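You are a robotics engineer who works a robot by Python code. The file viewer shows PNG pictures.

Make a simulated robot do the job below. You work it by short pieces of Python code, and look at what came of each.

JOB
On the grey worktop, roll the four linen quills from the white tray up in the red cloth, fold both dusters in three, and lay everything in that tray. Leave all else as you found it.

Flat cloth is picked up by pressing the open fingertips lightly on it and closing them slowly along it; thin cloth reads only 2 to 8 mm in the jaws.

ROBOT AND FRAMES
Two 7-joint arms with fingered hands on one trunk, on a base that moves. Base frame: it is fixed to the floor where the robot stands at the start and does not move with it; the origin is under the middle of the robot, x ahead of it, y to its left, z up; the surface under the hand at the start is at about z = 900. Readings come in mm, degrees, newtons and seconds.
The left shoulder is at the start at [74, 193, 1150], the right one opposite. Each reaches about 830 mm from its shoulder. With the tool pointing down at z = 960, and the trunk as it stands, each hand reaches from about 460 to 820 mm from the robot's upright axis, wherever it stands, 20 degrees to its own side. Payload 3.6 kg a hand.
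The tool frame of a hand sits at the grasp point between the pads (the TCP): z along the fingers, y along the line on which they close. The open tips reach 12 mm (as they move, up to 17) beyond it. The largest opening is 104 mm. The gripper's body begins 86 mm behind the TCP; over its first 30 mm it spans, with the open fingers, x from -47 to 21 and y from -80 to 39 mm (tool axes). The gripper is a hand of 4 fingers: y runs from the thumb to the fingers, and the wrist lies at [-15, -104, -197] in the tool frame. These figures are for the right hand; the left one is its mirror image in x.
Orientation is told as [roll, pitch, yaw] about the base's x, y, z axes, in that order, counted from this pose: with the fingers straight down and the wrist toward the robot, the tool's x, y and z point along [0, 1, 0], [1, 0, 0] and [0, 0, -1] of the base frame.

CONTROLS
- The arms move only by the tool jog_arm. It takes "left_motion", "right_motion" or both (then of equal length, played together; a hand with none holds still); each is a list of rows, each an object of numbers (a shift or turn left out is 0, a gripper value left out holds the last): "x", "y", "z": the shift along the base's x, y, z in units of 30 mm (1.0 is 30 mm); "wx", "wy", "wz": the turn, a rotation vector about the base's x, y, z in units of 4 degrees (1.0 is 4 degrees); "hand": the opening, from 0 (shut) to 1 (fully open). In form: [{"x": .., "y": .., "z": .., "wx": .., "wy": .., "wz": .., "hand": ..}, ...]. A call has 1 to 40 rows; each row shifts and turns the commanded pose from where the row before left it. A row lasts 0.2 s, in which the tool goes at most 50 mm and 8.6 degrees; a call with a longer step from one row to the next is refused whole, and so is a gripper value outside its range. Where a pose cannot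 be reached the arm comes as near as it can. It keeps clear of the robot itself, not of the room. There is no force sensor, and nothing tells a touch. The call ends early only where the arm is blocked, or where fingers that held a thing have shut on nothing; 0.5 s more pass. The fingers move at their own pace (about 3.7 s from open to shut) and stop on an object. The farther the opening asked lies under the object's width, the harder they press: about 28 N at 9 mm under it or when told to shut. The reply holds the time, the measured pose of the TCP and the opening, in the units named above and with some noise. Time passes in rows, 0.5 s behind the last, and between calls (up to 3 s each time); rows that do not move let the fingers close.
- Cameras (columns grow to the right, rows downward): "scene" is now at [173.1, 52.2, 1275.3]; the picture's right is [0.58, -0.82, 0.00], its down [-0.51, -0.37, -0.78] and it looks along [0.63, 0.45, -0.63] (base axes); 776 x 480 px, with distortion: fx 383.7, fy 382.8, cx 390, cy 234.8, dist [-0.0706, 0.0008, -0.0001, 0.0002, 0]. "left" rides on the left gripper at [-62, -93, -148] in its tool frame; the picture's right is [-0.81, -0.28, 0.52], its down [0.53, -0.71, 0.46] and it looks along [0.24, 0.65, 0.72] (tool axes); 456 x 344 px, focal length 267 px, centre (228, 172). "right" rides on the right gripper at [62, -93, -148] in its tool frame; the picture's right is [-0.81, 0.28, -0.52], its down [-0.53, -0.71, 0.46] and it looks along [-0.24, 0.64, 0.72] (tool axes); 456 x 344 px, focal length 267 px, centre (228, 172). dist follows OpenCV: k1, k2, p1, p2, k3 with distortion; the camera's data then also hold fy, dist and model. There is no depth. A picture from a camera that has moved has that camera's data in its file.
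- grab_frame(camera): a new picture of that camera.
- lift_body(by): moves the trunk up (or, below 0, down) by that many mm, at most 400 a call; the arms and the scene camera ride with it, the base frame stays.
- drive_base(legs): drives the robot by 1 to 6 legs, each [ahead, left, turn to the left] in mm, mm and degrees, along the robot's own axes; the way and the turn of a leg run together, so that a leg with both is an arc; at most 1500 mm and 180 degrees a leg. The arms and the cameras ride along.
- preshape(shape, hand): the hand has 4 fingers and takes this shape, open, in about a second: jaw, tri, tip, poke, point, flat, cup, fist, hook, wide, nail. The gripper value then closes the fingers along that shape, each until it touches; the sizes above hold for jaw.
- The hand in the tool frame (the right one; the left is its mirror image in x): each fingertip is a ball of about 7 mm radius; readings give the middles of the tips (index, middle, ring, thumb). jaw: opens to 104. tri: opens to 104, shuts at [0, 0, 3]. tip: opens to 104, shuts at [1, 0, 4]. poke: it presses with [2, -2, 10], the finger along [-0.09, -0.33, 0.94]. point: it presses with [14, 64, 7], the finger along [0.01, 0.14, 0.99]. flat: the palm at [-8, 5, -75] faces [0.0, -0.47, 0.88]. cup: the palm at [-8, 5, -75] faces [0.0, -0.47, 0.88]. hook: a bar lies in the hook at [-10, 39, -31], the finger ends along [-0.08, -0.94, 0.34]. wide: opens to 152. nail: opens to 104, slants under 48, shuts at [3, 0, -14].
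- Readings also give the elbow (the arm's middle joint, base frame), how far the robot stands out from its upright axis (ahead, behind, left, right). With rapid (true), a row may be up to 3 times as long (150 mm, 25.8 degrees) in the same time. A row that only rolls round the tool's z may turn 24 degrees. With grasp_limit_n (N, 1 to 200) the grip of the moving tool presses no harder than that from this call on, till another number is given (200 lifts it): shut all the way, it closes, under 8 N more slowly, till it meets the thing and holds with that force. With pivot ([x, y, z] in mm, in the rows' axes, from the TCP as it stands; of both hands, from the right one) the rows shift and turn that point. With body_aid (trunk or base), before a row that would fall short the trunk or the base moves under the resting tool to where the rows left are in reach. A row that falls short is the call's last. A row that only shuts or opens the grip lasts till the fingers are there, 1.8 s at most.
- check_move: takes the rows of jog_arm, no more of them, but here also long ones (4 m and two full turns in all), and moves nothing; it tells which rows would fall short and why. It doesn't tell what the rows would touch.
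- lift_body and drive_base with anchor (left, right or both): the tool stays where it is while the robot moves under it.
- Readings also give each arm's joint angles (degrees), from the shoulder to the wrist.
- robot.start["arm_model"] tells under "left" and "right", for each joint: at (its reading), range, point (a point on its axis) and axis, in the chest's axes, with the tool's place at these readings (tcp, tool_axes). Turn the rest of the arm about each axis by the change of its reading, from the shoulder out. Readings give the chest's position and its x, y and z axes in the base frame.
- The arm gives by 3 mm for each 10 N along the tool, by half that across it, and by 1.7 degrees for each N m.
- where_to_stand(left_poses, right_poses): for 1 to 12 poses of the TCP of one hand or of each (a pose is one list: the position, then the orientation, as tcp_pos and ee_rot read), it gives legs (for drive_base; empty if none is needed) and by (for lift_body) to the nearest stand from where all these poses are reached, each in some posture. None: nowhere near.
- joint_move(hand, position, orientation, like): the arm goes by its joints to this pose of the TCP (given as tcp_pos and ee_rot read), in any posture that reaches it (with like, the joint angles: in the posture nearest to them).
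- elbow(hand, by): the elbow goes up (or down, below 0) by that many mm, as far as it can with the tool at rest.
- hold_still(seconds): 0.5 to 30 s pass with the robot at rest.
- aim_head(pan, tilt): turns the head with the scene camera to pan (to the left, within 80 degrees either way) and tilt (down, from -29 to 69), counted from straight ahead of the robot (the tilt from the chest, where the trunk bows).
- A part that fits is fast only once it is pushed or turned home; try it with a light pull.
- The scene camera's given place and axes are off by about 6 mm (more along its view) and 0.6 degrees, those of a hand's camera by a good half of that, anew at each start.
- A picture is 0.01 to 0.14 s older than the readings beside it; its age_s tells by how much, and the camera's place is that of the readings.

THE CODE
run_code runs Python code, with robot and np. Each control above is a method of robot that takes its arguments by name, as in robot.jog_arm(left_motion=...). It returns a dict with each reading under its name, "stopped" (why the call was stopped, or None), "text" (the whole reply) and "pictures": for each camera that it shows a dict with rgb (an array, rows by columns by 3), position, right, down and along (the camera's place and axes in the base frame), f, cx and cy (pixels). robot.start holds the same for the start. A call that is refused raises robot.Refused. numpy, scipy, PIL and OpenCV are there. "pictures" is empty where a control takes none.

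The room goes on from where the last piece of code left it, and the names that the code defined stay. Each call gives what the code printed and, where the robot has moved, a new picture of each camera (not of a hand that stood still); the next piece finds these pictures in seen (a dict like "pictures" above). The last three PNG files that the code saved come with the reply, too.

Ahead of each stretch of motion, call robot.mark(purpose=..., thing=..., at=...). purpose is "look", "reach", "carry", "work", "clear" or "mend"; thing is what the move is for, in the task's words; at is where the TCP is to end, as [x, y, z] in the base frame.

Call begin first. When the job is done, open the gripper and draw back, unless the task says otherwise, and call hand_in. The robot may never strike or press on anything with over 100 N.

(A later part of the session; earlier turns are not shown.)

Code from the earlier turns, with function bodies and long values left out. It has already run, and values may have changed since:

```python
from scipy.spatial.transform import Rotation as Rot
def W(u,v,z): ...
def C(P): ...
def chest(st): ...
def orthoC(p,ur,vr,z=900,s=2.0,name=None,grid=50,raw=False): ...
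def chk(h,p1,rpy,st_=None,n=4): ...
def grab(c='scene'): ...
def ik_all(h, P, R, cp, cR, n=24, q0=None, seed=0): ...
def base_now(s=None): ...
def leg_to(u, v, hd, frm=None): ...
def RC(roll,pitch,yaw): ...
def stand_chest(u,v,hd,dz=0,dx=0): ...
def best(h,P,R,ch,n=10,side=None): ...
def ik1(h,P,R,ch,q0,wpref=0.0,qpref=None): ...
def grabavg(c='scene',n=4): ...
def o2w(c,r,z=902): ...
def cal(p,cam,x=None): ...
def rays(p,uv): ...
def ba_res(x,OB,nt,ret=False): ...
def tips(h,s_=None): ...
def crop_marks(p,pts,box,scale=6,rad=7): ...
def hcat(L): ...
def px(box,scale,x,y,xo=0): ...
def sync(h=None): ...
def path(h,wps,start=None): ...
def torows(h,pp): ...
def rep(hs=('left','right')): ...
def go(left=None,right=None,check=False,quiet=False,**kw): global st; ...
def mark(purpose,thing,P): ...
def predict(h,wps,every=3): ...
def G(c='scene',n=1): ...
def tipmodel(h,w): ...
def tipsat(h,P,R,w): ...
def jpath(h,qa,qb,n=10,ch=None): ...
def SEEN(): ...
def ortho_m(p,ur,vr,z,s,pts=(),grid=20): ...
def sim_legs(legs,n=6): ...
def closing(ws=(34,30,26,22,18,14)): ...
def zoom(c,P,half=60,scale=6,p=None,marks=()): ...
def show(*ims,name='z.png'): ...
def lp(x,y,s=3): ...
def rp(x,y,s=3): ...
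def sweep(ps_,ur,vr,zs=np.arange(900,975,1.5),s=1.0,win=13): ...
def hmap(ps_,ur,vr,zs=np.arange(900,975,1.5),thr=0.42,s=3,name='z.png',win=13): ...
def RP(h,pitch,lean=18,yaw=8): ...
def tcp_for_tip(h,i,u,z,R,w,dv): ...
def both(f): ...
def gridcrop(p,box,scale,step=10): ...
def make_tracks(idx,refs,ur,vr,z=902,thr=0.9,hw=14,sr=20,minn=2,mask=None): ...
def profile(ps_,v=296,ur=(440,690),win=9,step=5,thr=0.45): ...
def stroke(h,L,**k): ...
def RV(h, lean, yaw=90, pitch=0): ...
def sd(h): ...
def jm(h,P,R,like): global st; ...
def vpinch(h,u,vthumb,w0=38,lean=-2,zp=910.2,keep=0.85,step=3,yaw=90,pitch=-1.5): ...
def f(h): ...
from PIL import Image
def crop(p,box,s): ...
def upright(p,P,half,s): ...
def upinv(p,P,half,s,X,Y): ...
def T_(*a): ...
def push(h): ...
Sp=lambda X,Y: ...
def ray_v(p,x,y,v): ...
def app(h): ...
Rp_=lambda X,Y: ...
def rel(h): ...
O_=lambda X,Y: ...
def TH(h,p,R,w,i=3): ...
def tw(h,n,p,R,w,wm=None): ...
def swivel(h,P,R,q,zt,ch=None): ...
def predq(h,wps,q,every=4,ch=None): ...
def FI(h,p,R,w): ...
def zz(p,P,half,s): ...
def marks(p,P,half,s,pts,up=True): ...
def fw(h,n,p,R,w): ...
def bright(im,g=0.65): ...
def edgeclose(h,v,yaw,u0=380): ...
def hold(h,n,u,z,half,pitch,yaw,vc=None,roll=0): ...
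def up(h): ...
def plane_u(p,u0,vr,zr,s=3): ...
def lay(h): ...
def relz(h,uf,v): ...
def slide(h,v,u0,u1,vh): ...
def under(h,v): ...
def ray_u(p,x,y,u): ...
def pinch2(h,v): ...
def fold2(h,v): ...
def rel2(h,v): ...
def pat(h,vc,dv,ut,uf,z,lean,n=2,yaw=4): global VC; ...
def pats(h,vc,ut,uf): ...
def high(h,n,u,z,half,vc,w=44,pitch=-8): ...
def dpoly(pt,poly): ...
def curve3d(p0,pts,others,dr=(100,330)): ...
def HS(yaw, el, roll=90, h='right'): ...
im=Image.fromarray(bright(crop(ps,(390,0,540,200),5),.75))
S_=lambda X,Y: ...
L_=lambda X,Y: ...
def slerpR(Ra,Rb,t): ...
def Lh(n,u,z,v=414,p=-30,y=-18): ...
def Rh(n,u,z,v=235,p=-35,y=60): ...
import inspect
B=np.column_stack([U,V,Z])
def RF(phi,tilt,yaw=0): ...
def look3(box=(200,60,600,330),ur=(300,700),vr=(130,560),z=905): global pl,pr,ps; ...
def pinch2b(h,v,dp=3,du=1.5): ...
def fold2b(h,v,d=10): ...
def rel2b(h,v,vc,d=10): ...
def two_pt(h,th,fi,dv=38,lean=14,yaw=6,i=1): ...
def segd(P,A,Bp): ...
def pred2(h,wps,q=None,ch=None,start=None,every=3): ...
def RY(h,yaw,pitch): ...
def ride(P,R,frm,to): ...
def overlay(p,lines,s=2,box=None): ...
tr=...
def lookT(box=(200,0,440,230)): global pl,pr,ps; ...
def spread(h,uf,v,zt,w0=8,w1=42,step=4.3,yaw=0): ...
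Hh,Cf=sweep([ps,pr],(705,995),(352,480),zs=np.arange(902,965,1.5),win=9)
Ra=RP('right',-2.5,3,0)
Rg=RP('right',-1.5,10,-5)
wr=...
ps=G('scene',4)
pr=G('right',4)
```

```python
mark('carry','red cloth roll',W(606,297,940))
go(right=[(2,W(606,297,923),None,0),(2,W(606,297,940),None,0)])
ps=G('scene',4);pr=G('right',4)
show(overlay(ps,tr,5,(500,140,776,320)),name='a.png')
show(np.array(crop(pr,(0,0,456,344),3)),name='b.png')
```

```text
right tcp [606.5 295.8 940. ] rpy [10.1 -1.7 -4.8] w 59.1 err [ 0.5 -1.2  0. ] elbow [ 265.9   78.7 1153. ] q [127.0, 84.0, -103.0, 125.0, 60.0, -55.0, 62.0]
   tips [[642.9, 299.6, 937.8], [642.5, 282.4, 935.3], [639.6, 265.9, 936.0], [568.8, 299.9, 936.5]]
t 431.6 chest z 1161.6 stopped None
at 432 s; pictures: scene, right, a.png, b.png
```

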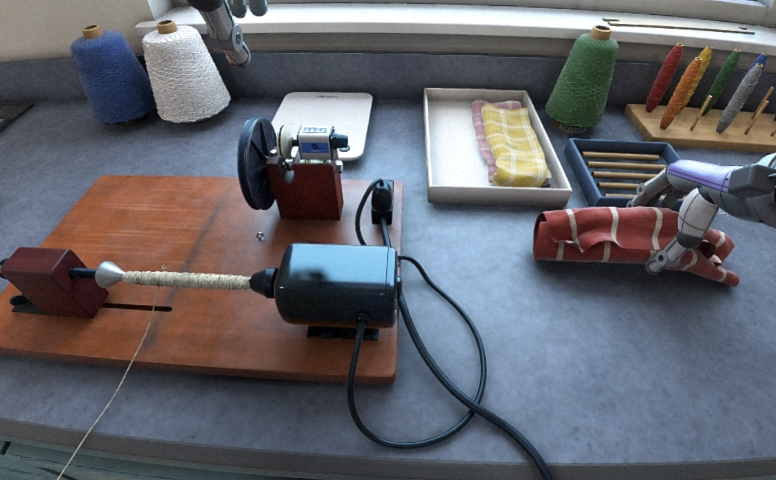

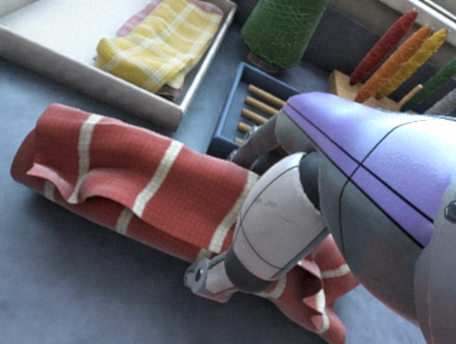

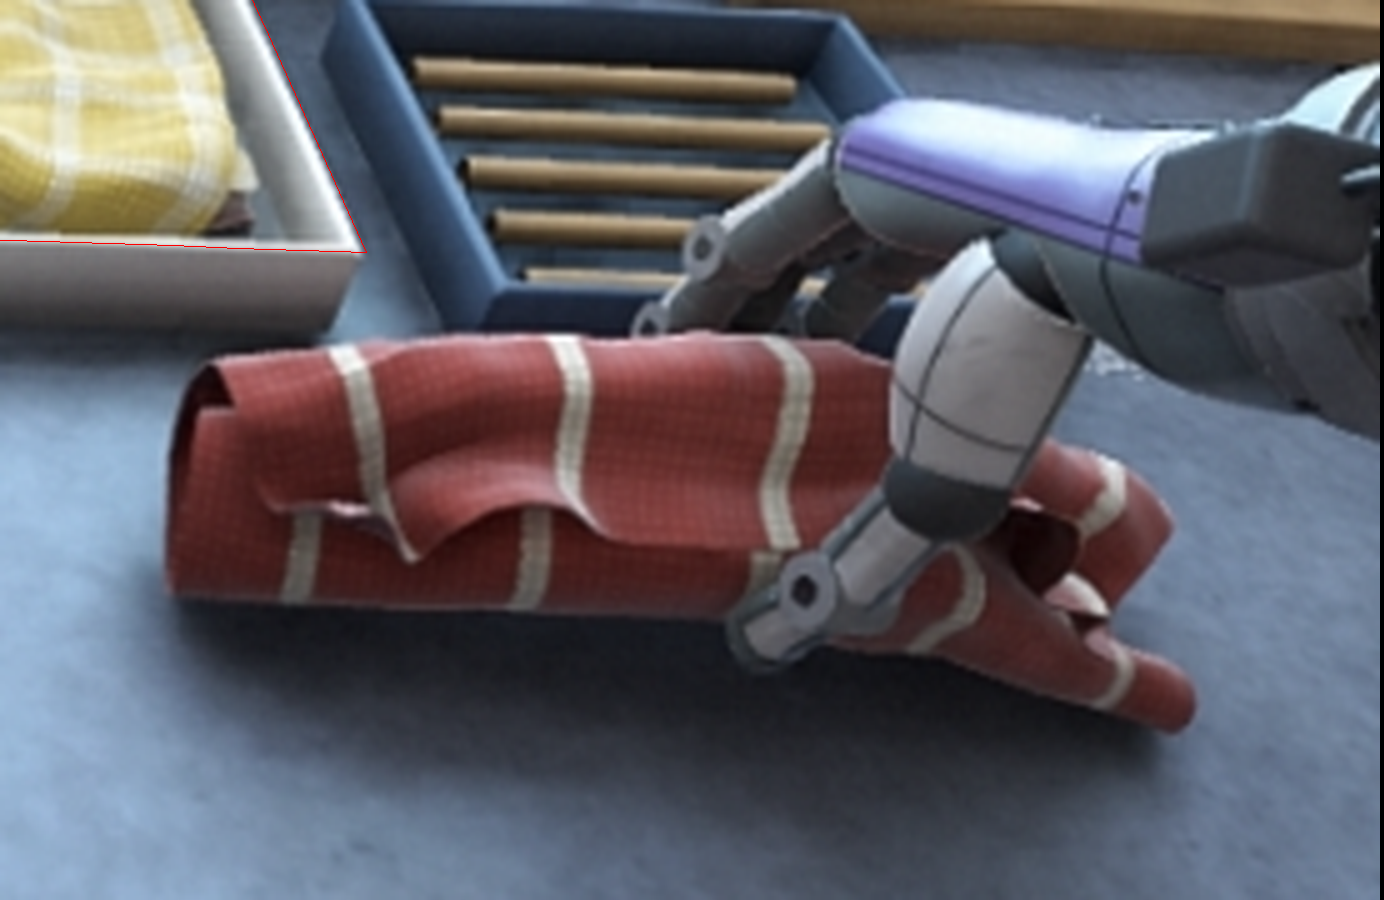

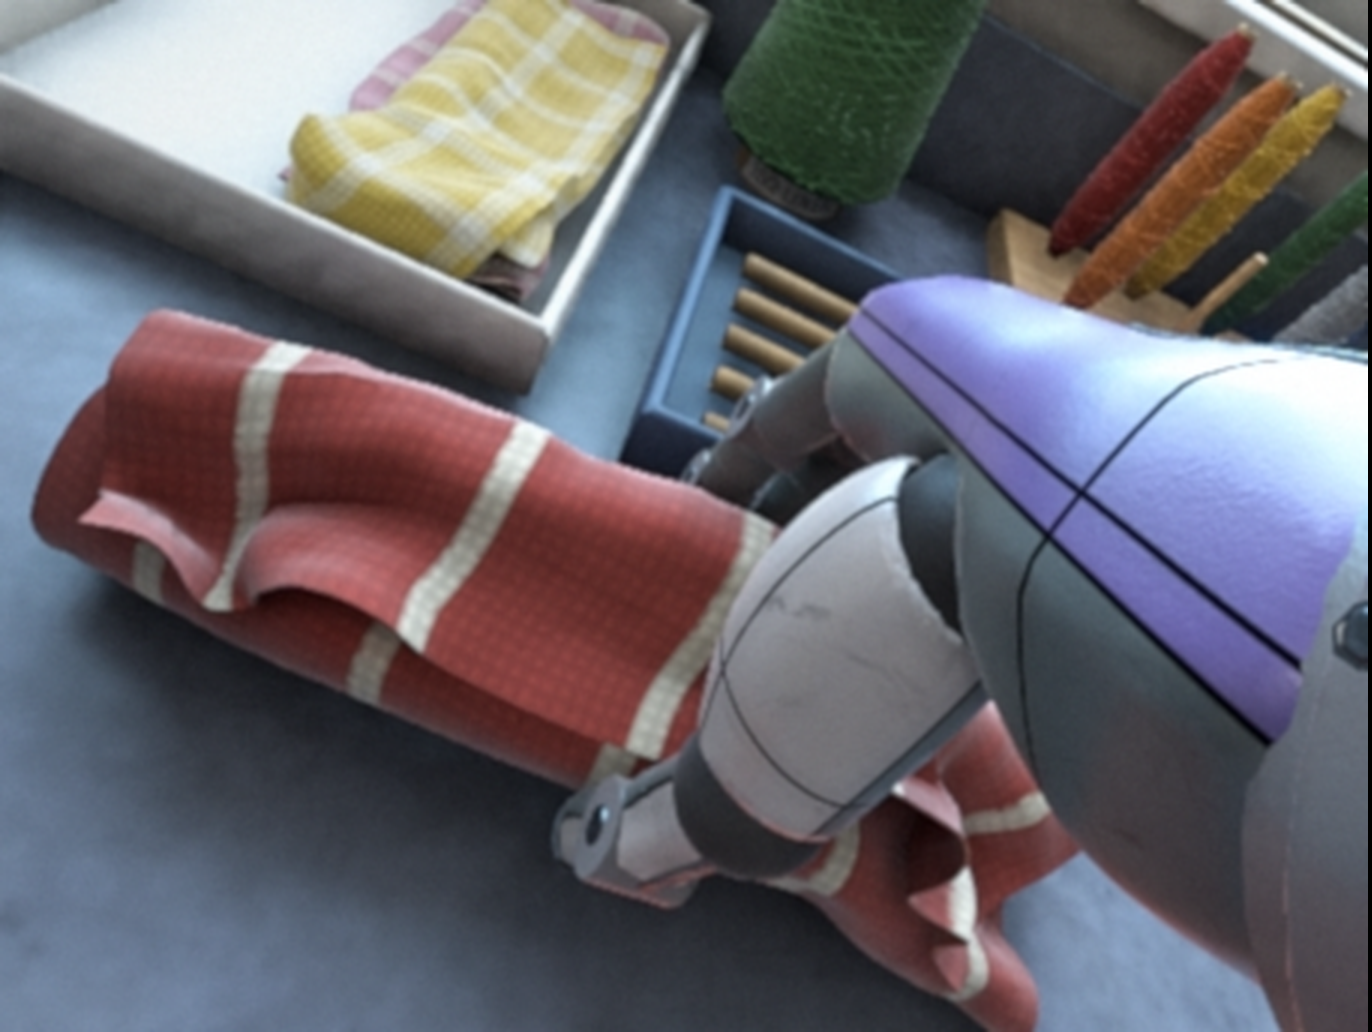

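```python
def Rz_(a): return Rot.from_euler('z',a,degrees=True).as_matrix()
b0=base_now();print(b0)
for hd,tot in ((25,-85),(32,-85),(38,95)):
    dh=hd-b0[2]
    print('=== heading',hd,'turn',tot)
    # before the base turn: lift and part of the turn
    Rend=Rz_(tot)@Rg;Pm=W(770,490,1005);Rm=Rz_(tot*0.85)@Rg
    P1,R1=ride(Pm,Rm,(b0[0],b0[1],hd),b0)
    w1=[(2,W(606,297,985),Rg,0),(14,P1,R1,0)]
    q=pred2('right',w1,every=8)
    w2=[(4,W(848,503,985),Rend,0),(4,W(848,503,919),Rend,0)]
    pred2('right',w2,q=q,ch=stand_chest(b0[0],b0[1],hd),start=(Pm,Rm),every=4)
```

```text
(105.9, 568.1, 3.1)
=== heading 25 turn -85
0 [606.0, 297.0, 968.0] [130.0, 85.0, -100.0, 126.0, 65.0, -59.0, 60.0] e 0.0 elb [265.0, 78.0, 1157.0] wr [493.0, 257.0, 1157.0] cam-arm 92
8 [629.0, 284.0, 1001.0] [143.0, 67.0, -109.0, 123.0, 59.0, -92.0, 113.0] e 0.0 elb [343.0, 113.0, 1200.0] wr [523.0, 340.0, 1190.0] cam-arm 92
15 [693.0, 248.0, 1005.0] [146.0, 43.0, -123.0, 88.0, 79.0, -102.0, 143.0] e 0.0 elb [428.0, 201.0, 1247.0] wr [661.0, 364.0, 1194.0] cam-arm 92
0 [799.0, 495.0, 1003.0] [143.0, 37.0, -123.0, 76.0, 80.0, -100.0, 140.0] e 0.0 elb [550.0, 375.0, 1242.0] wr [732.0, 594.0, 1192.0] cam-arm 92
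4 [848.0, 503.0, 974.0] [132.0, 25.0, -122.0, 46.0, 82.0, -99.0, 134.0] e 0.0 elb [563.0, 449.0, 1200.0] wr [798.0, 612.0, 1163.0] cam-arm 92
7 [848.0, 503.0, 919.0] [126.0, 25.0, -121.0, 45.0, 80.0, -95.0, 136.0] e 0.0 elb [566.0, 451.0, 1169.0] wr [798.0, 612.0, 1108.0] cam-arm 92
=== heading 32 turn -85
0 [606.0, 297.0, 968.0] [130.0, 85.0, -100.0, 126.0, 65.0, -59.0, 60.0] e 0.0 elb [265.0, 78.0, 1157.0] wr [493.0, 257.0, 1157.0] cam-arm 92
8 [618.0, 266.0, 1001.0] [143.0, 70.0, -109.0, 125.0, 59.0, -94.0, 114.0] e 0.0 elb [330.0, 105.0, 1195.0] wr [515.0, 328.0, 1190.0] cam-arm 92
15 [650.0, 179.0, 1005.0] [147.0, 55.0, -122.0, 94.0, 74.0, -106.0, 144.0] e 0.0 elb [386.0, 151.0, 1231.0] wr [632.0, 298.0, 1194.0] cam-arm 92
0 [799.0, 495.0, 1003.0] [146.0, 50.0, -123.0, 83.0, 76.0, -104.0, 142.0] e 0.0 elb [562.0, 363.0, 1233.0] wr [732.0, 594.0, 1192.0] cam-arm 92
4 [848.0, 503.0, 974.0] [136.0, 38.0, -123.0, 57.0, 80.0, -100.0, 139.0] e 0.0 elb [578.0, 430.0, 1209.0] wr [798.0, 612.0, 1163.0] cam-arm 92
7 [848.0, 503.0, 919.0] [129.0, 38.0, -122.0, 57.0, 78.0, -96.0, 141.0] e 0.0 elb [582.0, 434.0, 1179.0] wr [798.0, 612.0, 1108.0] cam-arm 92
=== heading 38 turn 95
0 [606.0, 297.0, 968.0] [130.0, 85.0, -100.0, 126.0, 65.0, -59.0, 60.0] e 0.0 elb [265.0, 78.0, 1157.0] wr [493.0, 257.0, 1157.0] cam-arm 92
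8 [606.0, 251.0, 1001.0] [133.0, 88.0, -97.0, 110.0, 97.0, -57.0, 10.0] e 0.0 elb [246.0, 74.0, 1158.0] wr [517.0, 170.0, 1190.0] cam-arm 92
15 [606.0, 124.0, 1005.0] [131.0, 83.0, -96.0, 72.0, 125.0, -77.0, -47.0] e 0.0 elb [275.0, 81.0, 1163.0] wr [556.0, 15.0, 1194.0] cam-arm 66
0 [799.0, 495.0, 1003.0] [130.0, 74.0, -96.0, 58.0, 128.0, -81.0, -55.0] e 0.0 elb [550.0, 299.0, 1167.0] wr [827.0, 378.0, 1192.0] cam-arm 57
2 [841.0, 502.0, 992.0] [124.0, 50.0, -93.0, 11.0, 129.0, -98.0, -80.0] e 2.4 elb [593.0, 424.0, 1166.0] wr [880.0, 390.0, 1182.0] cam-arm 32
3 [848.0, 503.0, 985.0] [123.0, 50.0, -92.0, 11.0, 129.0, -98.0, -83.0] e 11.1 elb [594.0, 426.0, 1163.0] wr [881.0, 394.0, 1175.0] cam-arm 34
4 [848.0, 503.0, 974.0] [122.0, 50.0, -93.0, 11.0, 130.0, -97.0, -84.0] e 10.9 elb [594.0, 426.0, 1158.0] wr [881.0, 394.0, 1165.0] cam-arm 35
5 [848.0, 503.0, 959.0] [120.0, 50.0, -93.0, 11.0, 131.0, -96.0, -85.0] e 10.7 elb [594.0, 426.0, 1150.0] wr [882.0, 394.0, 1150.0] cam-arm 37
6 [848.0, 503.0, 940.0] [117.0, 50.0, -93.0, 11.0, 132.0, -94.0, -86.0] e 10.9 elb [594.0, 427.0, 1140.0] wr [881.0, 394.0, 1132.0] cam-arm 39
7 [848.0, 503.0, 919.0] [115.0, 50.0, -93.0, 11.0, 134.0, -93.0, -88.0] e 11.6 elb [593.0, 427.0, 1130.0] wr [880.0, 395.0, 1111.0] cam-arm 42
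at 432 s; pictures: none, as the robot has not moved
```

```python
P1=W(632,280,1012);R1=Rz_(-80)@Rg
w1=[(3,W(606,297,990),Rg,0),(13,P1,R1,0)]
q=pred2('right',w1,every=5)
s1=ride(P1,R1,b0,(b0[0],b0[1],26));print(C(s1[0]))
Rend=Rz_(-85)@Rg
pred2('right',[(6,W(838,484,990),Rend,0),(4,W(848,483,921),Rend,0)],q=q,ch=stand_chest(b0[0],b0[1],26),start=s1,every=3)
mark('carry','red cloth roll',s1[0])
if go(right=w1,check=True):
    ok=go(right=w1)
    ps=G('scene',4);pr=G('right',4)
    show(overlay(ps,tr,5,(500,60,776,320)),name='a.png')
```

```text
0 [606.0, 297.0, 961.0] [129.0, 85.0, -101.0, 126.0, 64.0, -58.0, 60.0] e 0.0 elb [265.0, 78.0, 1156.0] wr [493.0, 257.0, 1149.0] cam-arm 92
5 [608.0, 296.0, 1000.0] [133.0, 80.0, -97.0, 129.0, 60.0, -76.0, 82.0] e 0.0 elb [288.0, 85.0, 1168.0] wr [488.0, 294.0, 1188.0] cam-arm 92
10 [617.0, 290.0, 1009.0] [144.0, 67.0, -109.0, 126.0, 61.0, -95.0, 117.0] e 0.0 elb [344.0, 115.0, 1205.0] wr [512.0, 350.0, 1198.0] cam-arm 92
15 [632.0, 280.0, 1012.0] [150.0, 52.0, -120.0, 112.0, 75.0, -104.0, 144.0] e 0.0 elb [393.0, 163.0, 1248.0] wr [573.0, 385.0, 1201.0] cam-arm 92
[ 702.6  507.4 1012. ]
0 [736.0, 502.0, 1011.0] [149.0, 49.0, -121.0, 102.0, 75.0, -103.0, 142.0] e 0.0 elb [535.0, 320.0, 1247.0] wr [647.0, 582.0, 1200.0] cam-arm 92
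3 [814.0, 488.0, 1001.0] [142.0, 38.0, -123.0, 73.0, 79.0, -100.0, 137.0] e 0.0 elb [554.0, 378.0, 1236.0] wr [748.0, 588.0, 1190.0] cam-arm 92
6 [842.0, 484.0, 980.0] [135.0, 31.0, -123.0, 54.0, 82.0, -99.0, 136.0] e 0.0 elb [564.0, 420.0, 1211.0] wr [792.0, 593.0, 1169.0] cam-arm 92
9 [848.0, 483.0, 921.0] [128.0, 30.0, -121.0, 50.0, 79.0, -95.0, 138.0] e 0.0 elb [569.0, 429.0, 1175.0] wr [798.0, 592.0, 1110.0] cam-arm 92
CHECK: every row is in reach
right tcp [ 621.8  286.2 1010.4] rpy [ 10.4  -1.5 -63.8] w 34.3 err [-10.2   6.2  -1.6] elbow [ 364.3  123.8 1187. ] q [133.0, 64.0, -97.0, 122.0, 60.0, -105.0, 123.0]
   tips [[637.0, 269.4, 1008.0], [625.6, 256.5, 1004.5], [610.4, 246.8, 1006.3], [611.7, 306.7, 1006.3]]
t 434.6 chest z 1161.2 stopped stopped in row 13 (right hand): the held thing left the tool; the commanded pose is now the measured one
STOPPED stopped in row 13 (right hand): the held thing left the tool; the commanded pose is now the measured one
at 436 s; pictures: scene, right, a.png
```

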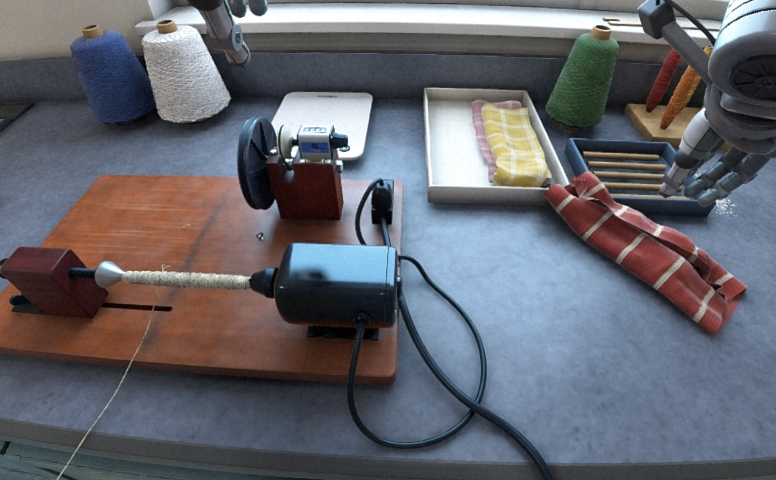

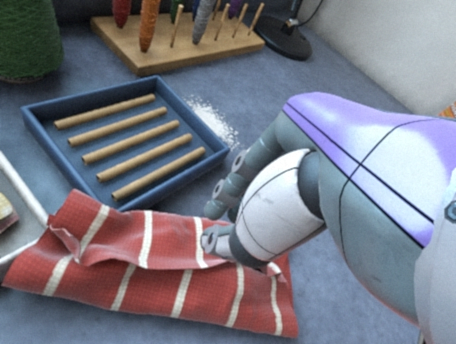

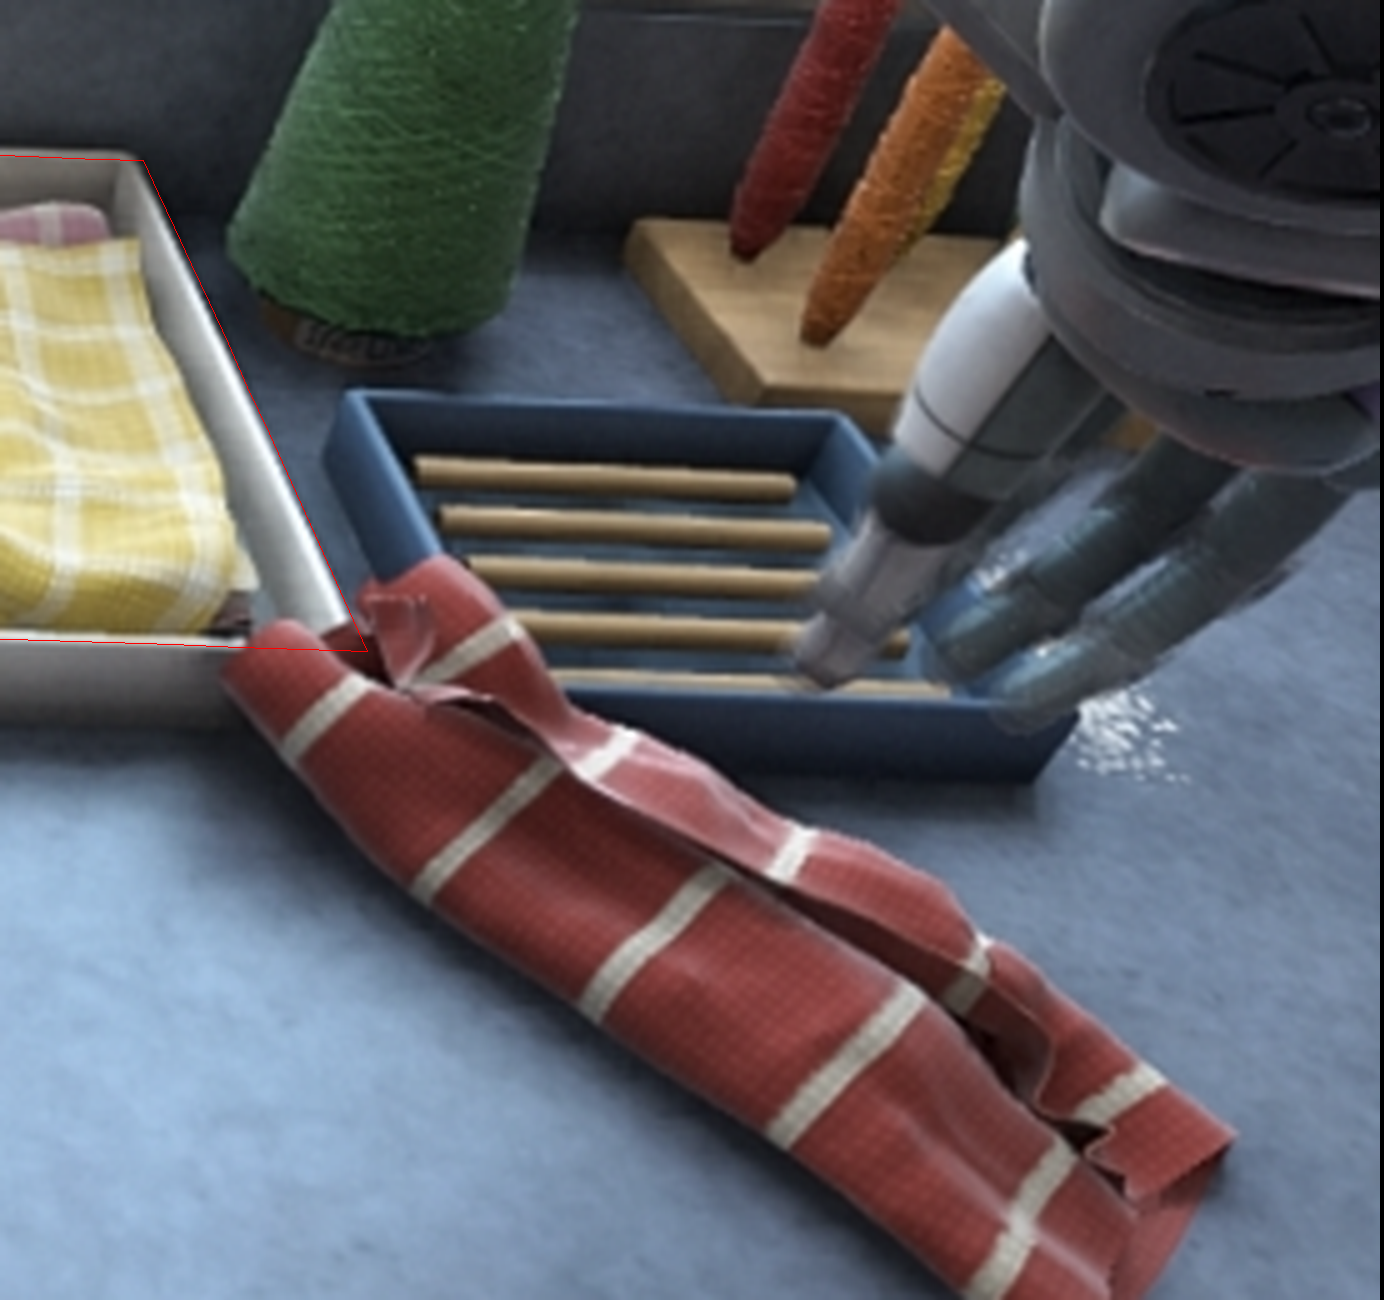

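```python
st=robot.hold_still(seconds=0.5);sync();rep(['right'])
ps=G('scene',5);pl=G('left',3);pr=G('right',5)
show(overlay(ps,tr,5.5,(510,130,776,360)),name='a.png')
show(np.array(crop(pr,(0,120,340,344),4.5)),name='b.png')
show(orthoC(ps,(480,760),(150,440),z=922,s=3),orthoC(pr,(480,760),(150,440),z=922,s=3),name='o.png')
```

```text
right tcp [ 621.6  286.  1010.4] rpy [ 10.4  -1.5 -63.7] w 0.0 err [0. 0. 0.] elbow [ 363.3  124.  1187. ] q [133.0, 64.0, -97.0, 122.0, 60.0, -105.0, 122.0]
   tips [[629.3, 284.5, 1008.1], [613.9, 278.1, 1004.6], [599.2, 269.6, 1004.0], [619.0, 292.4, 1006.4]]
t 436.0 chest z 1161.2 stopped None
at 436 s; pictures: scene, right, a.png, b.png, o.png
```

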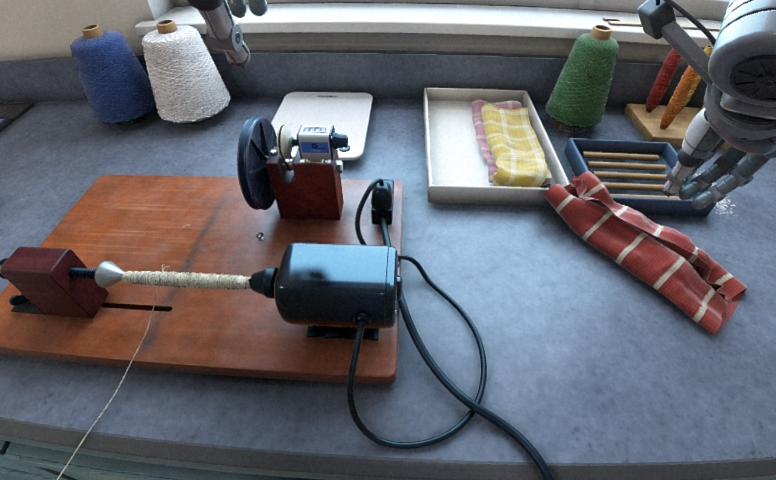

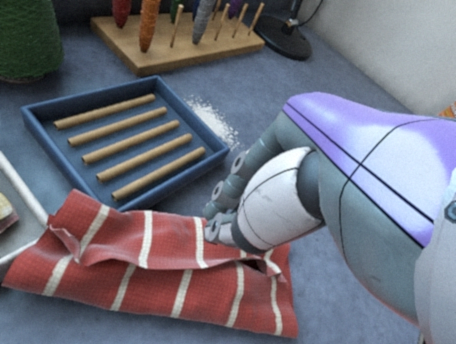

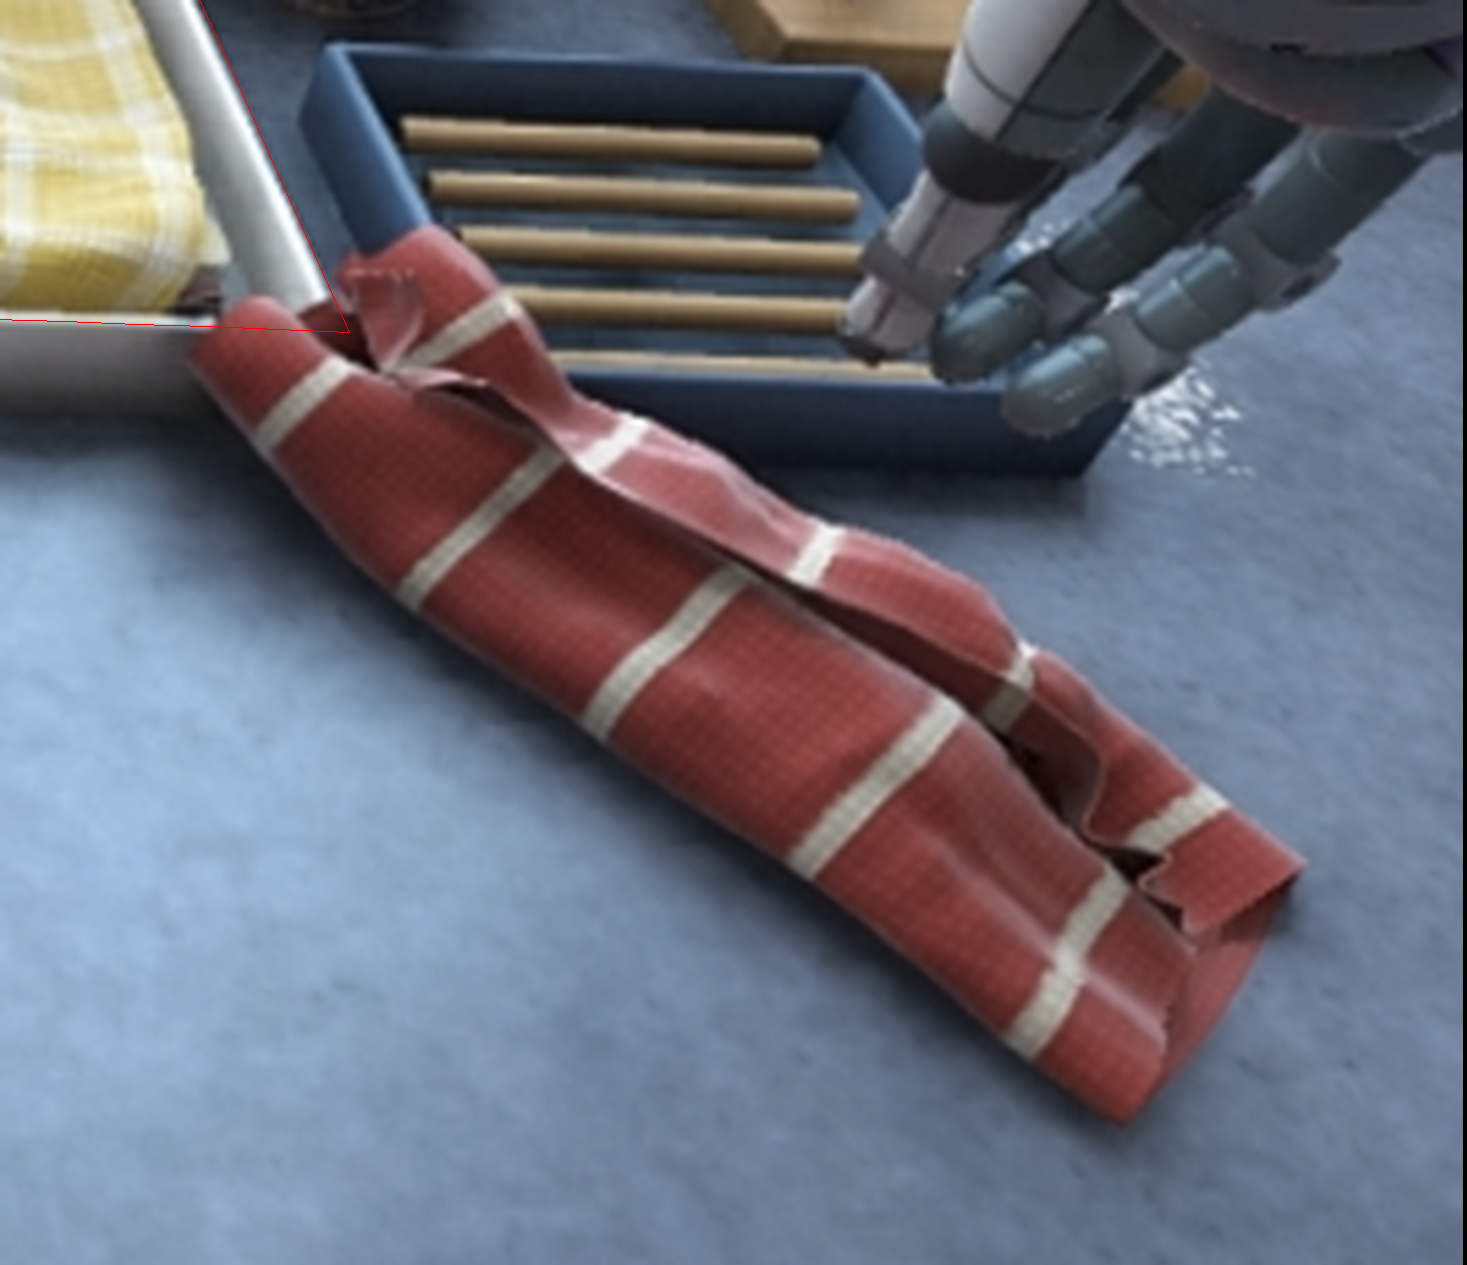

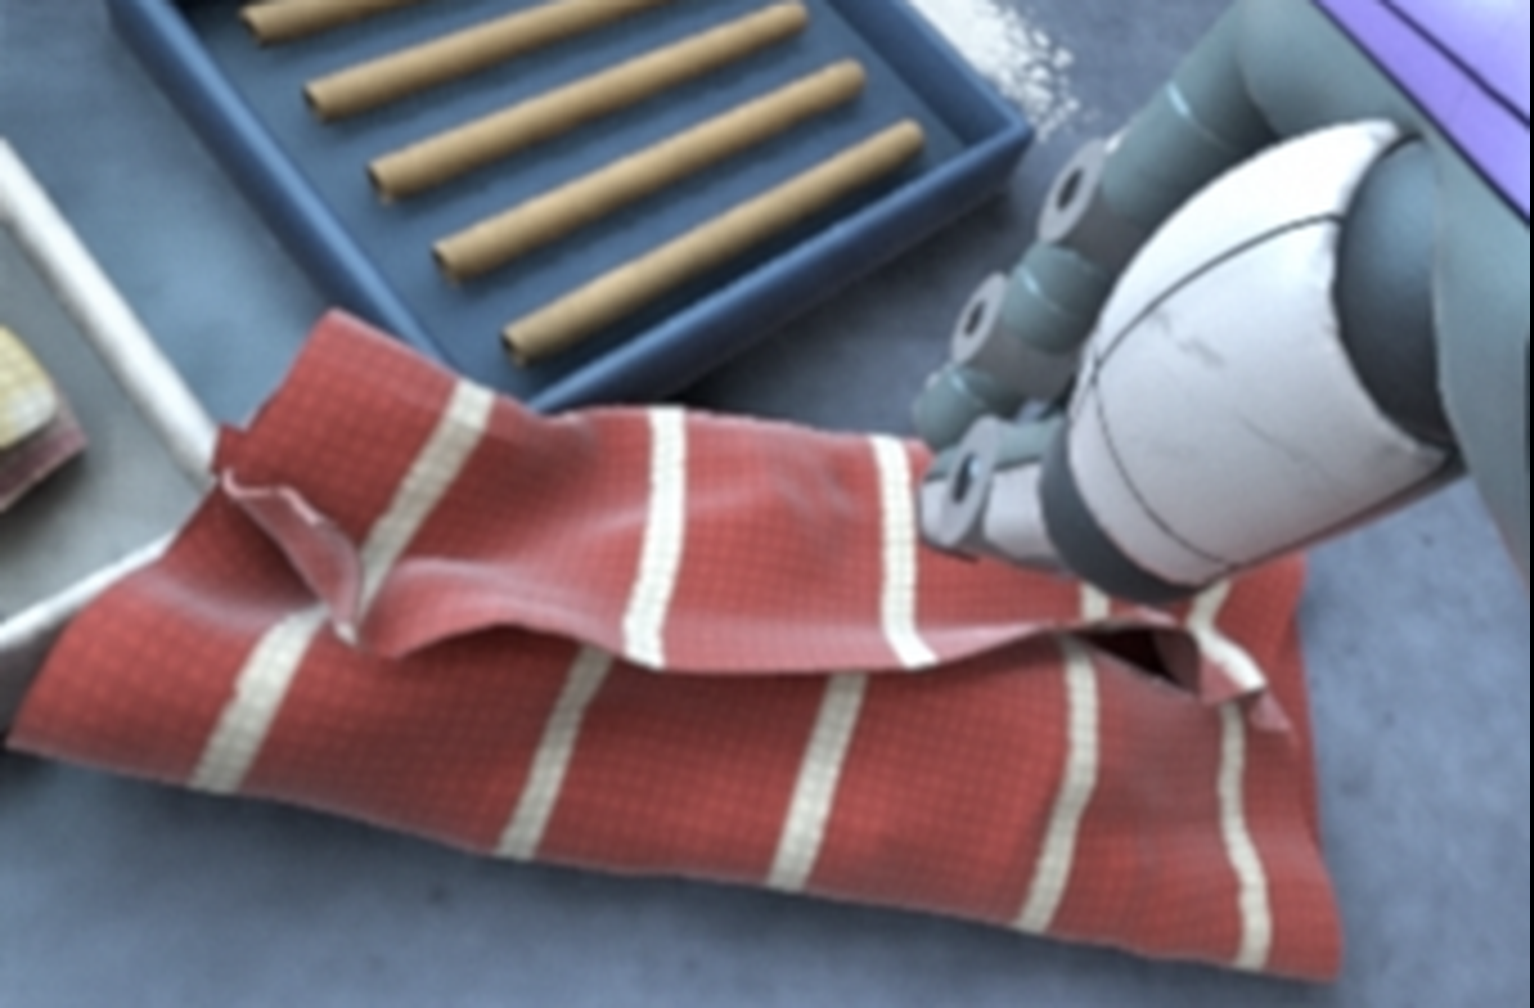

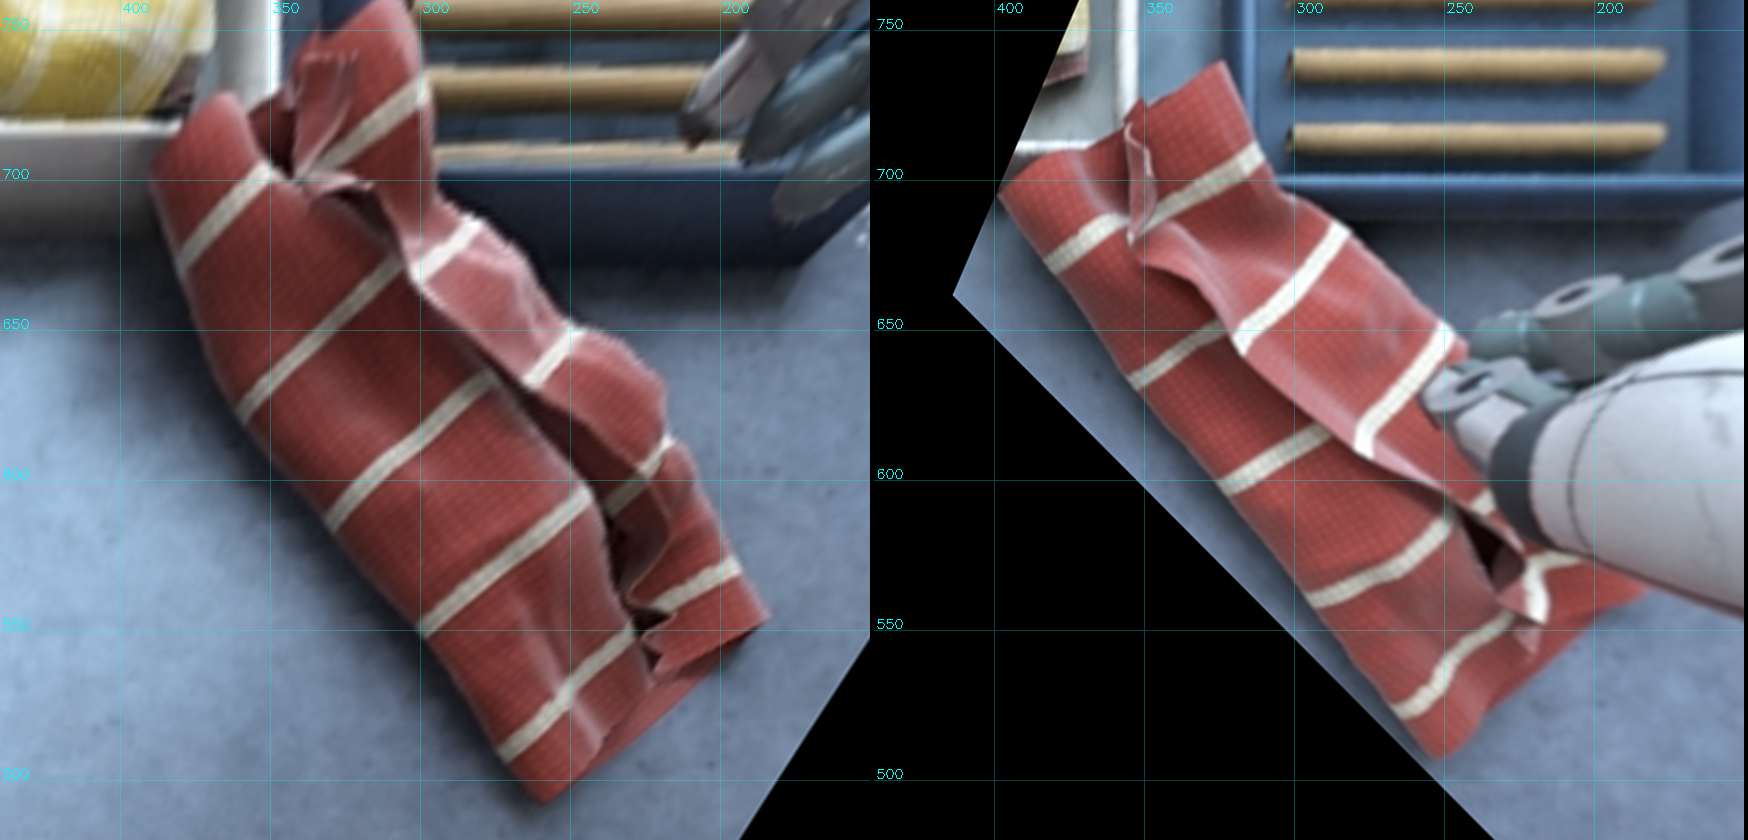

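```python
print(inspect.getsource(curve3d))
def S(x,y): return (510+x/5.5-.5,130+y/5.5-.5)
def Rr_(x,y): return (x/4.5-.5,120+y/4.5-.5)
for nm,a,b in (('tail end s1',(392,375),(348,632)),('tail end s2',(590,470),(643,664)),('tail end s3',(803,580),(912,661)),('tail s5',(1130,850),(1245,690)),('A corner near',(1125,1122),(1335,980)),('A corner far',(190,355),(8,745)),('B corner far',(432,228),(332,312))):
    print(nm,T_((ps,*S(*a)),(pr,*Rr_(*b))))
Hh,Cf=sweep([ps,pr],(480,750),(170,410),zs=np.arange(901,965,1.0),win=9)
import matplotlib
from matplotlib import cm
im=(cm.turbo((Hh-901)/55)[...,:3]*255).astype(np.uint8);im[Cf<0.45]=0
show(np.array(Image.fromarray(im).resize((720,810),Image.NEAREST)),orthoC(pr,(480,750),(170,410),z=925,s=3),name='o.png')
```

```text
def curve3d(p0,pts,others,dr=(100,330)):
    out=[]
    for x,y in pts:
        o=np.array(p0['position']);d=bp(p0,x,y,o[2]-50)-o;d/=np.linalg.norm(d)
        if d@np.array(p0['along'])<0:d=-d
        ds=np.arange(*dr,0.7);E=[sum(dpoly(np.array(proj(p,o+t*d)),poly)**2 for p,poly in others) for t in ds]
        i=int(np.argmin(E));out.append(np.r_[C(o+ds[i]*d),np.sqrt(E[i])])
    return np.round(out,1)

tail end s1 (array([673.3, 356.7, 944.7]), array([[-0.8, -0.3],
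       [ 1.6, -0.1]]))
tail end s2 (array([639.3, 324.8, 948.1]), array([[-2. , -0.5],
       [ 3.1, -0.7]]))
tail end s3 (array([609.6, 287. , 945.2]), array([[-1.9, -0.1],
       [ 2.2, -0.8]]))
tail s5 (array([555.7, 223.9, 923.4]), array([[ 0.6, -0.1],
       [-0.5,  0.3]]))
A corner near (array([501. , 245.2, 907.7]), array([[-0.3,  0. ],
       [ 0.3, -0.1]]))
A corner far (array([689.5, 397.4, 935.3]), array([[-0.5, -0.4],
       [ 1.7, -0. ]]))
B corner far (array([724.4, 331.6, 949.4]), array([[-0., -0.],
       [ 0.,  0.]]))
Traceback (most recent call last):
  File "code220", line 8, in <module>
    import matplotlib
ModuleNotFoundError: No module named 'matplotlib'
at 436 s; pictures: none, as the robot has not moved
```

```python
def prof(name,sc,rc):
    poly=np.array([Rr_(*p) for p in rc]);pts=[S(*p) for p in sc]
    o=curve3d(ps,pts,[(pr,poly)],dr=(430,680));print(name)
    for r in o: 
        a=(r[0]-610)*np.cos(th)+(r[1]-290)*np.sin(th);x=(r[0]-610)*np.sin(th)-(r[1]-290)*np.cos(th)
        print('   along %.0f  x %.0f  h %.0f  err %.1f'%(a,x,r[2]-901,r[3]),r[:3])
th=np.radians(38)
prof('inner s2',[(408,603),(425,575),(460,545),(500,505),(548,462)],[(512,855),(530,810),(555,740),(580,690),(597,652)])
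prof('inner s3',[(595,733),(610,705),(640,668),(680,635),(710,600),(738,575)],[(785,888),(800,830),(818,770),(835,715),(848,676)])
prof('inner s4',[(800,872),(820,840),(860,795),(900,755),(935,720),(953,705)],[(1035,930),(1050,870),(1068,810),(1082,750),(1082,700),(1075,645)])
prof('inner s5',[(1020,1048),(1045,1010),(1070,965),(1090,915),(1115,880)],[(1252,968),(1255,920),(1240,860),(1230,790),(1232,710)])
prof('tail s2',[(590,470),(612,448),(632,424)],[(643,664),(645,620),(662,550),(668,480),(665,410)])
prof('tail s3',[(803,580),(815,555),(828,530)],[(912,661),(900,620),(898,540),(895,480),(882,440)])
show(bright(np.array(crop(ps,(680,250,760,340),12)),1.5),bright(np.array(crop(ps,(535,160,635,240),9)),1.5),name='a.png')
```

```text
inner s2
   along 57  x -31  h 6  err 0.1 [635.6 349.8 906.6]
   along 57  x -31  h 15  err 0.0 [635.9 349.2 916. ]
   along 56  x -20  h 19  err 0.1 [642.3 340.2 919.8]
   along 55  x -13  h 29  err 0.1 [645.5 334.  929.9]
   along 51  x -7  h 42  err 4.2 [646.1 327.3 942.8]
inner s3
   along 7  x -30  h 6  err 0.1 [597.2 318.4 906.6]
   along 9  x -30  h 14  err 0.1 [598.7 318.8 915. ]
   along 9  x -21  h 20  err 0.1 [604.1 312.6 921.4]
   along 9  x -10  h 24  err 0.0 [610.8 302.9 925.5]
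   along 8  x -2  h 31  err 0.1 [615.4 296.7 931.7]
   along 7  x -1  h 40  err 4.1 [614.7 295.1 940.6]
inner s4
   along -41  x -33  h 11  err 0.9 [557.  291.  911.7]
   along -40  x -30  h 18  err 0.1 [559.9 289.  918.8]
   along -40  x -20  h 24  err 0.0 [566.3 280.9 925.5]
   along -40  x -10  h 31  err 0.1 [572.4 273.3 932.1]
   along -40  x 4  h 32  err 0.0 [580.9 261.9 933.2]
   along -40  x 18  h 27  err 0.3 [589.4 250.8 928.3]
inner s5
   along -92  x -33  h 7  err 1.0 [517.2 259.4 907.7]
   along -91  x -25  h 12  err 0.0 [522.9 253.6 912.5]
   along -89  x -6  h 8  err 0.1 [536.5 239.6 909.2]
   along -85  x 5  h 13  err 0.1 [545.8 233.5 914.1]
   along -85  x 17  h 14  err 0.1 [553.2 224.2 915.5]
tail s2
   along 48  x 11  h 32  err 0.0 [654.6 310.9 933.5]
   along 50  x 24  h 31  err 0.0 [664.2 301.3 931.8]
   along 55  x 50  h 21  err 0.2 [684.5 284.2 922. ]
tail s3
   along 1  x 30  h 24  err 0.1 [628.9 266.7 925.5]
   along 3  x 41  h 24  err 0.0 [637.3 259.4 925.2]
   along 6  x 59  h 19  err 1.4 [651.1 247.1 919.9]
at 436 s; pictures: a.png
```

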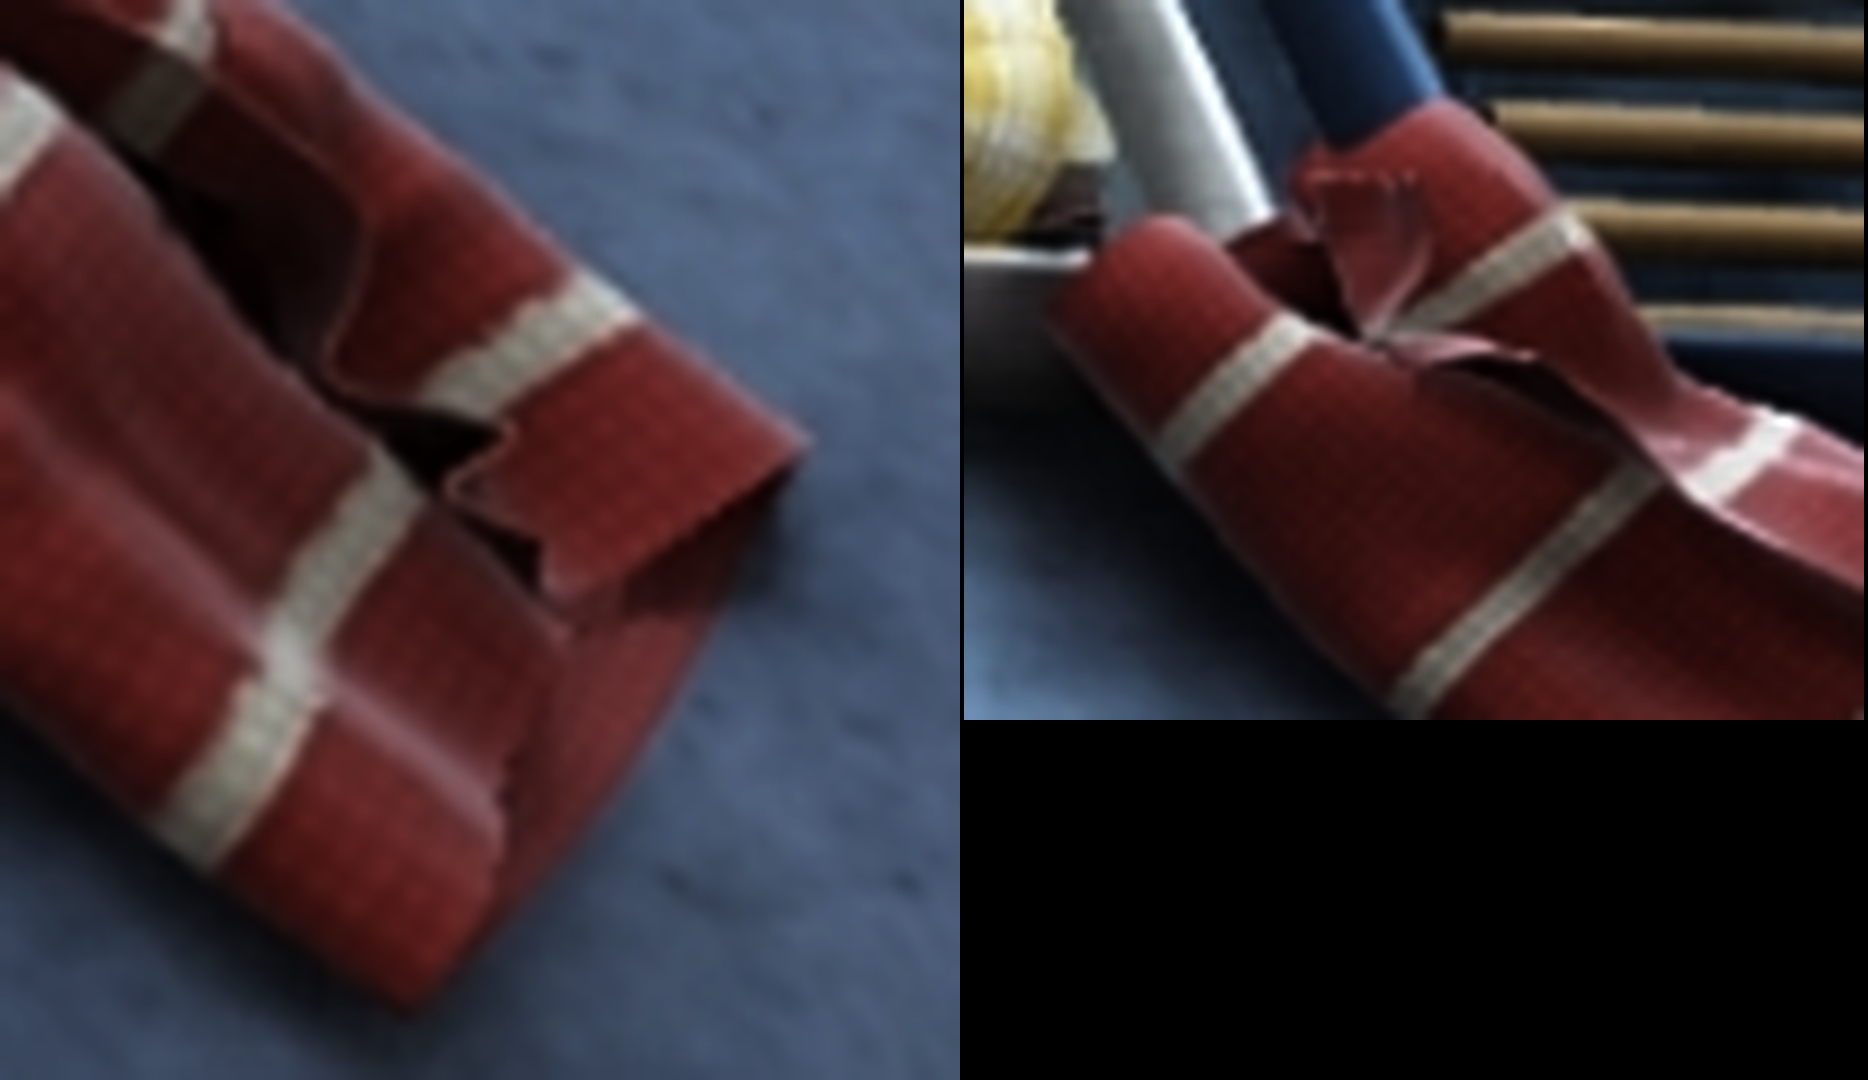

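```python
pr0=pr;ps0=ps
O=np.array([610.,290.]);ea=np.array([np.cos(th),np.sin(th)]);ex=np.array([np.sin(th),-np.cos(th)])
def RQ(a,x,h): p=O+a*ea+x*ex;return (p[0],p[1],901+h)
def RQi(P):
    c=np.asarray(P)@B;d=c[...,:2]-O;return np.round(np.stack([d@ea,d@ex,c[...,2]-901],-1),1)
def RR(pitch,lean=8,hd=None):
    hd=np.degrees(th)-90 if hd is None else hd
    return Rz_(hd)@RP('right',pitch,lean,0)
wr=[fw('right',7,RQ(12,55,62),RR(24),60)]
for n,P,R_,w in wr: print(RQi(P),RQi(P+tipmodel('right',w)@R_.T).tolist())
pred2('right',wr)
mark('mend','red cloth roll',wr[0][1])
go(right=wr)
ps=G('scene',5);pr=G('right',5)
show(overlay(ps,tr,5.5,(510,130,776,360)),name='a.png')
show(np.array(crop(pr,(0,0,456,344),3.3)),name='b.png')
```

```text
[13.8 23.7 81.2] [[20.3, 55.1, 63.4], [3.7, 54.9, 60.6], [-12.9, 56.9, 62.3], [14.5, -11.0, 94.3]]
0 [624.0, 285.0, 1006.0] [145.0, 64.0, -111.0, 120.0, 66.0, -97.0, 121.0] e 0.0 elb [354.0, 122.0, 1212.0] wr [535.0, 348.0, 1202.0] cam-arm 92
3 [630.0, 282.0, 994.0] [142.0, 67.0, -107.0, 113.0, 74.0, -90.0, 108.0] e 0.0 elb [345.0, 115.0, 1200.0] wr [561.0, 308.0, 1206.0] cam-arm 92
6 [636.0, 280.0, 982.0] [139.0, 67.0, -106.0, 103.0, 85.0, -84.0, 94.0] e 0.0 elb [346.0, 114.0, 1194.0] wr [592.0, 267.0, 1201.0] cam-arm 92
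right tcp [635.5 279.9 982.3] rpy [  8.1  24.2 -52.2] w 59.4 err [-0.1  0.1  0.1] elbow [ 348.9  112.5 1172. ] q [128.0, 68.0, -92.0, 103.0, 82.0, -89.0, 94.0]
   tips [[660.5, 258.7, 964.4], [646.6, 248.7, 962.3], [633.8, 236.7, 963.0], [613.9, 308.2, 995.6]]
t 437.9 chest z 1161.2 stopped None
at 438 s; pictures: scene, right, a.png, b.png
```

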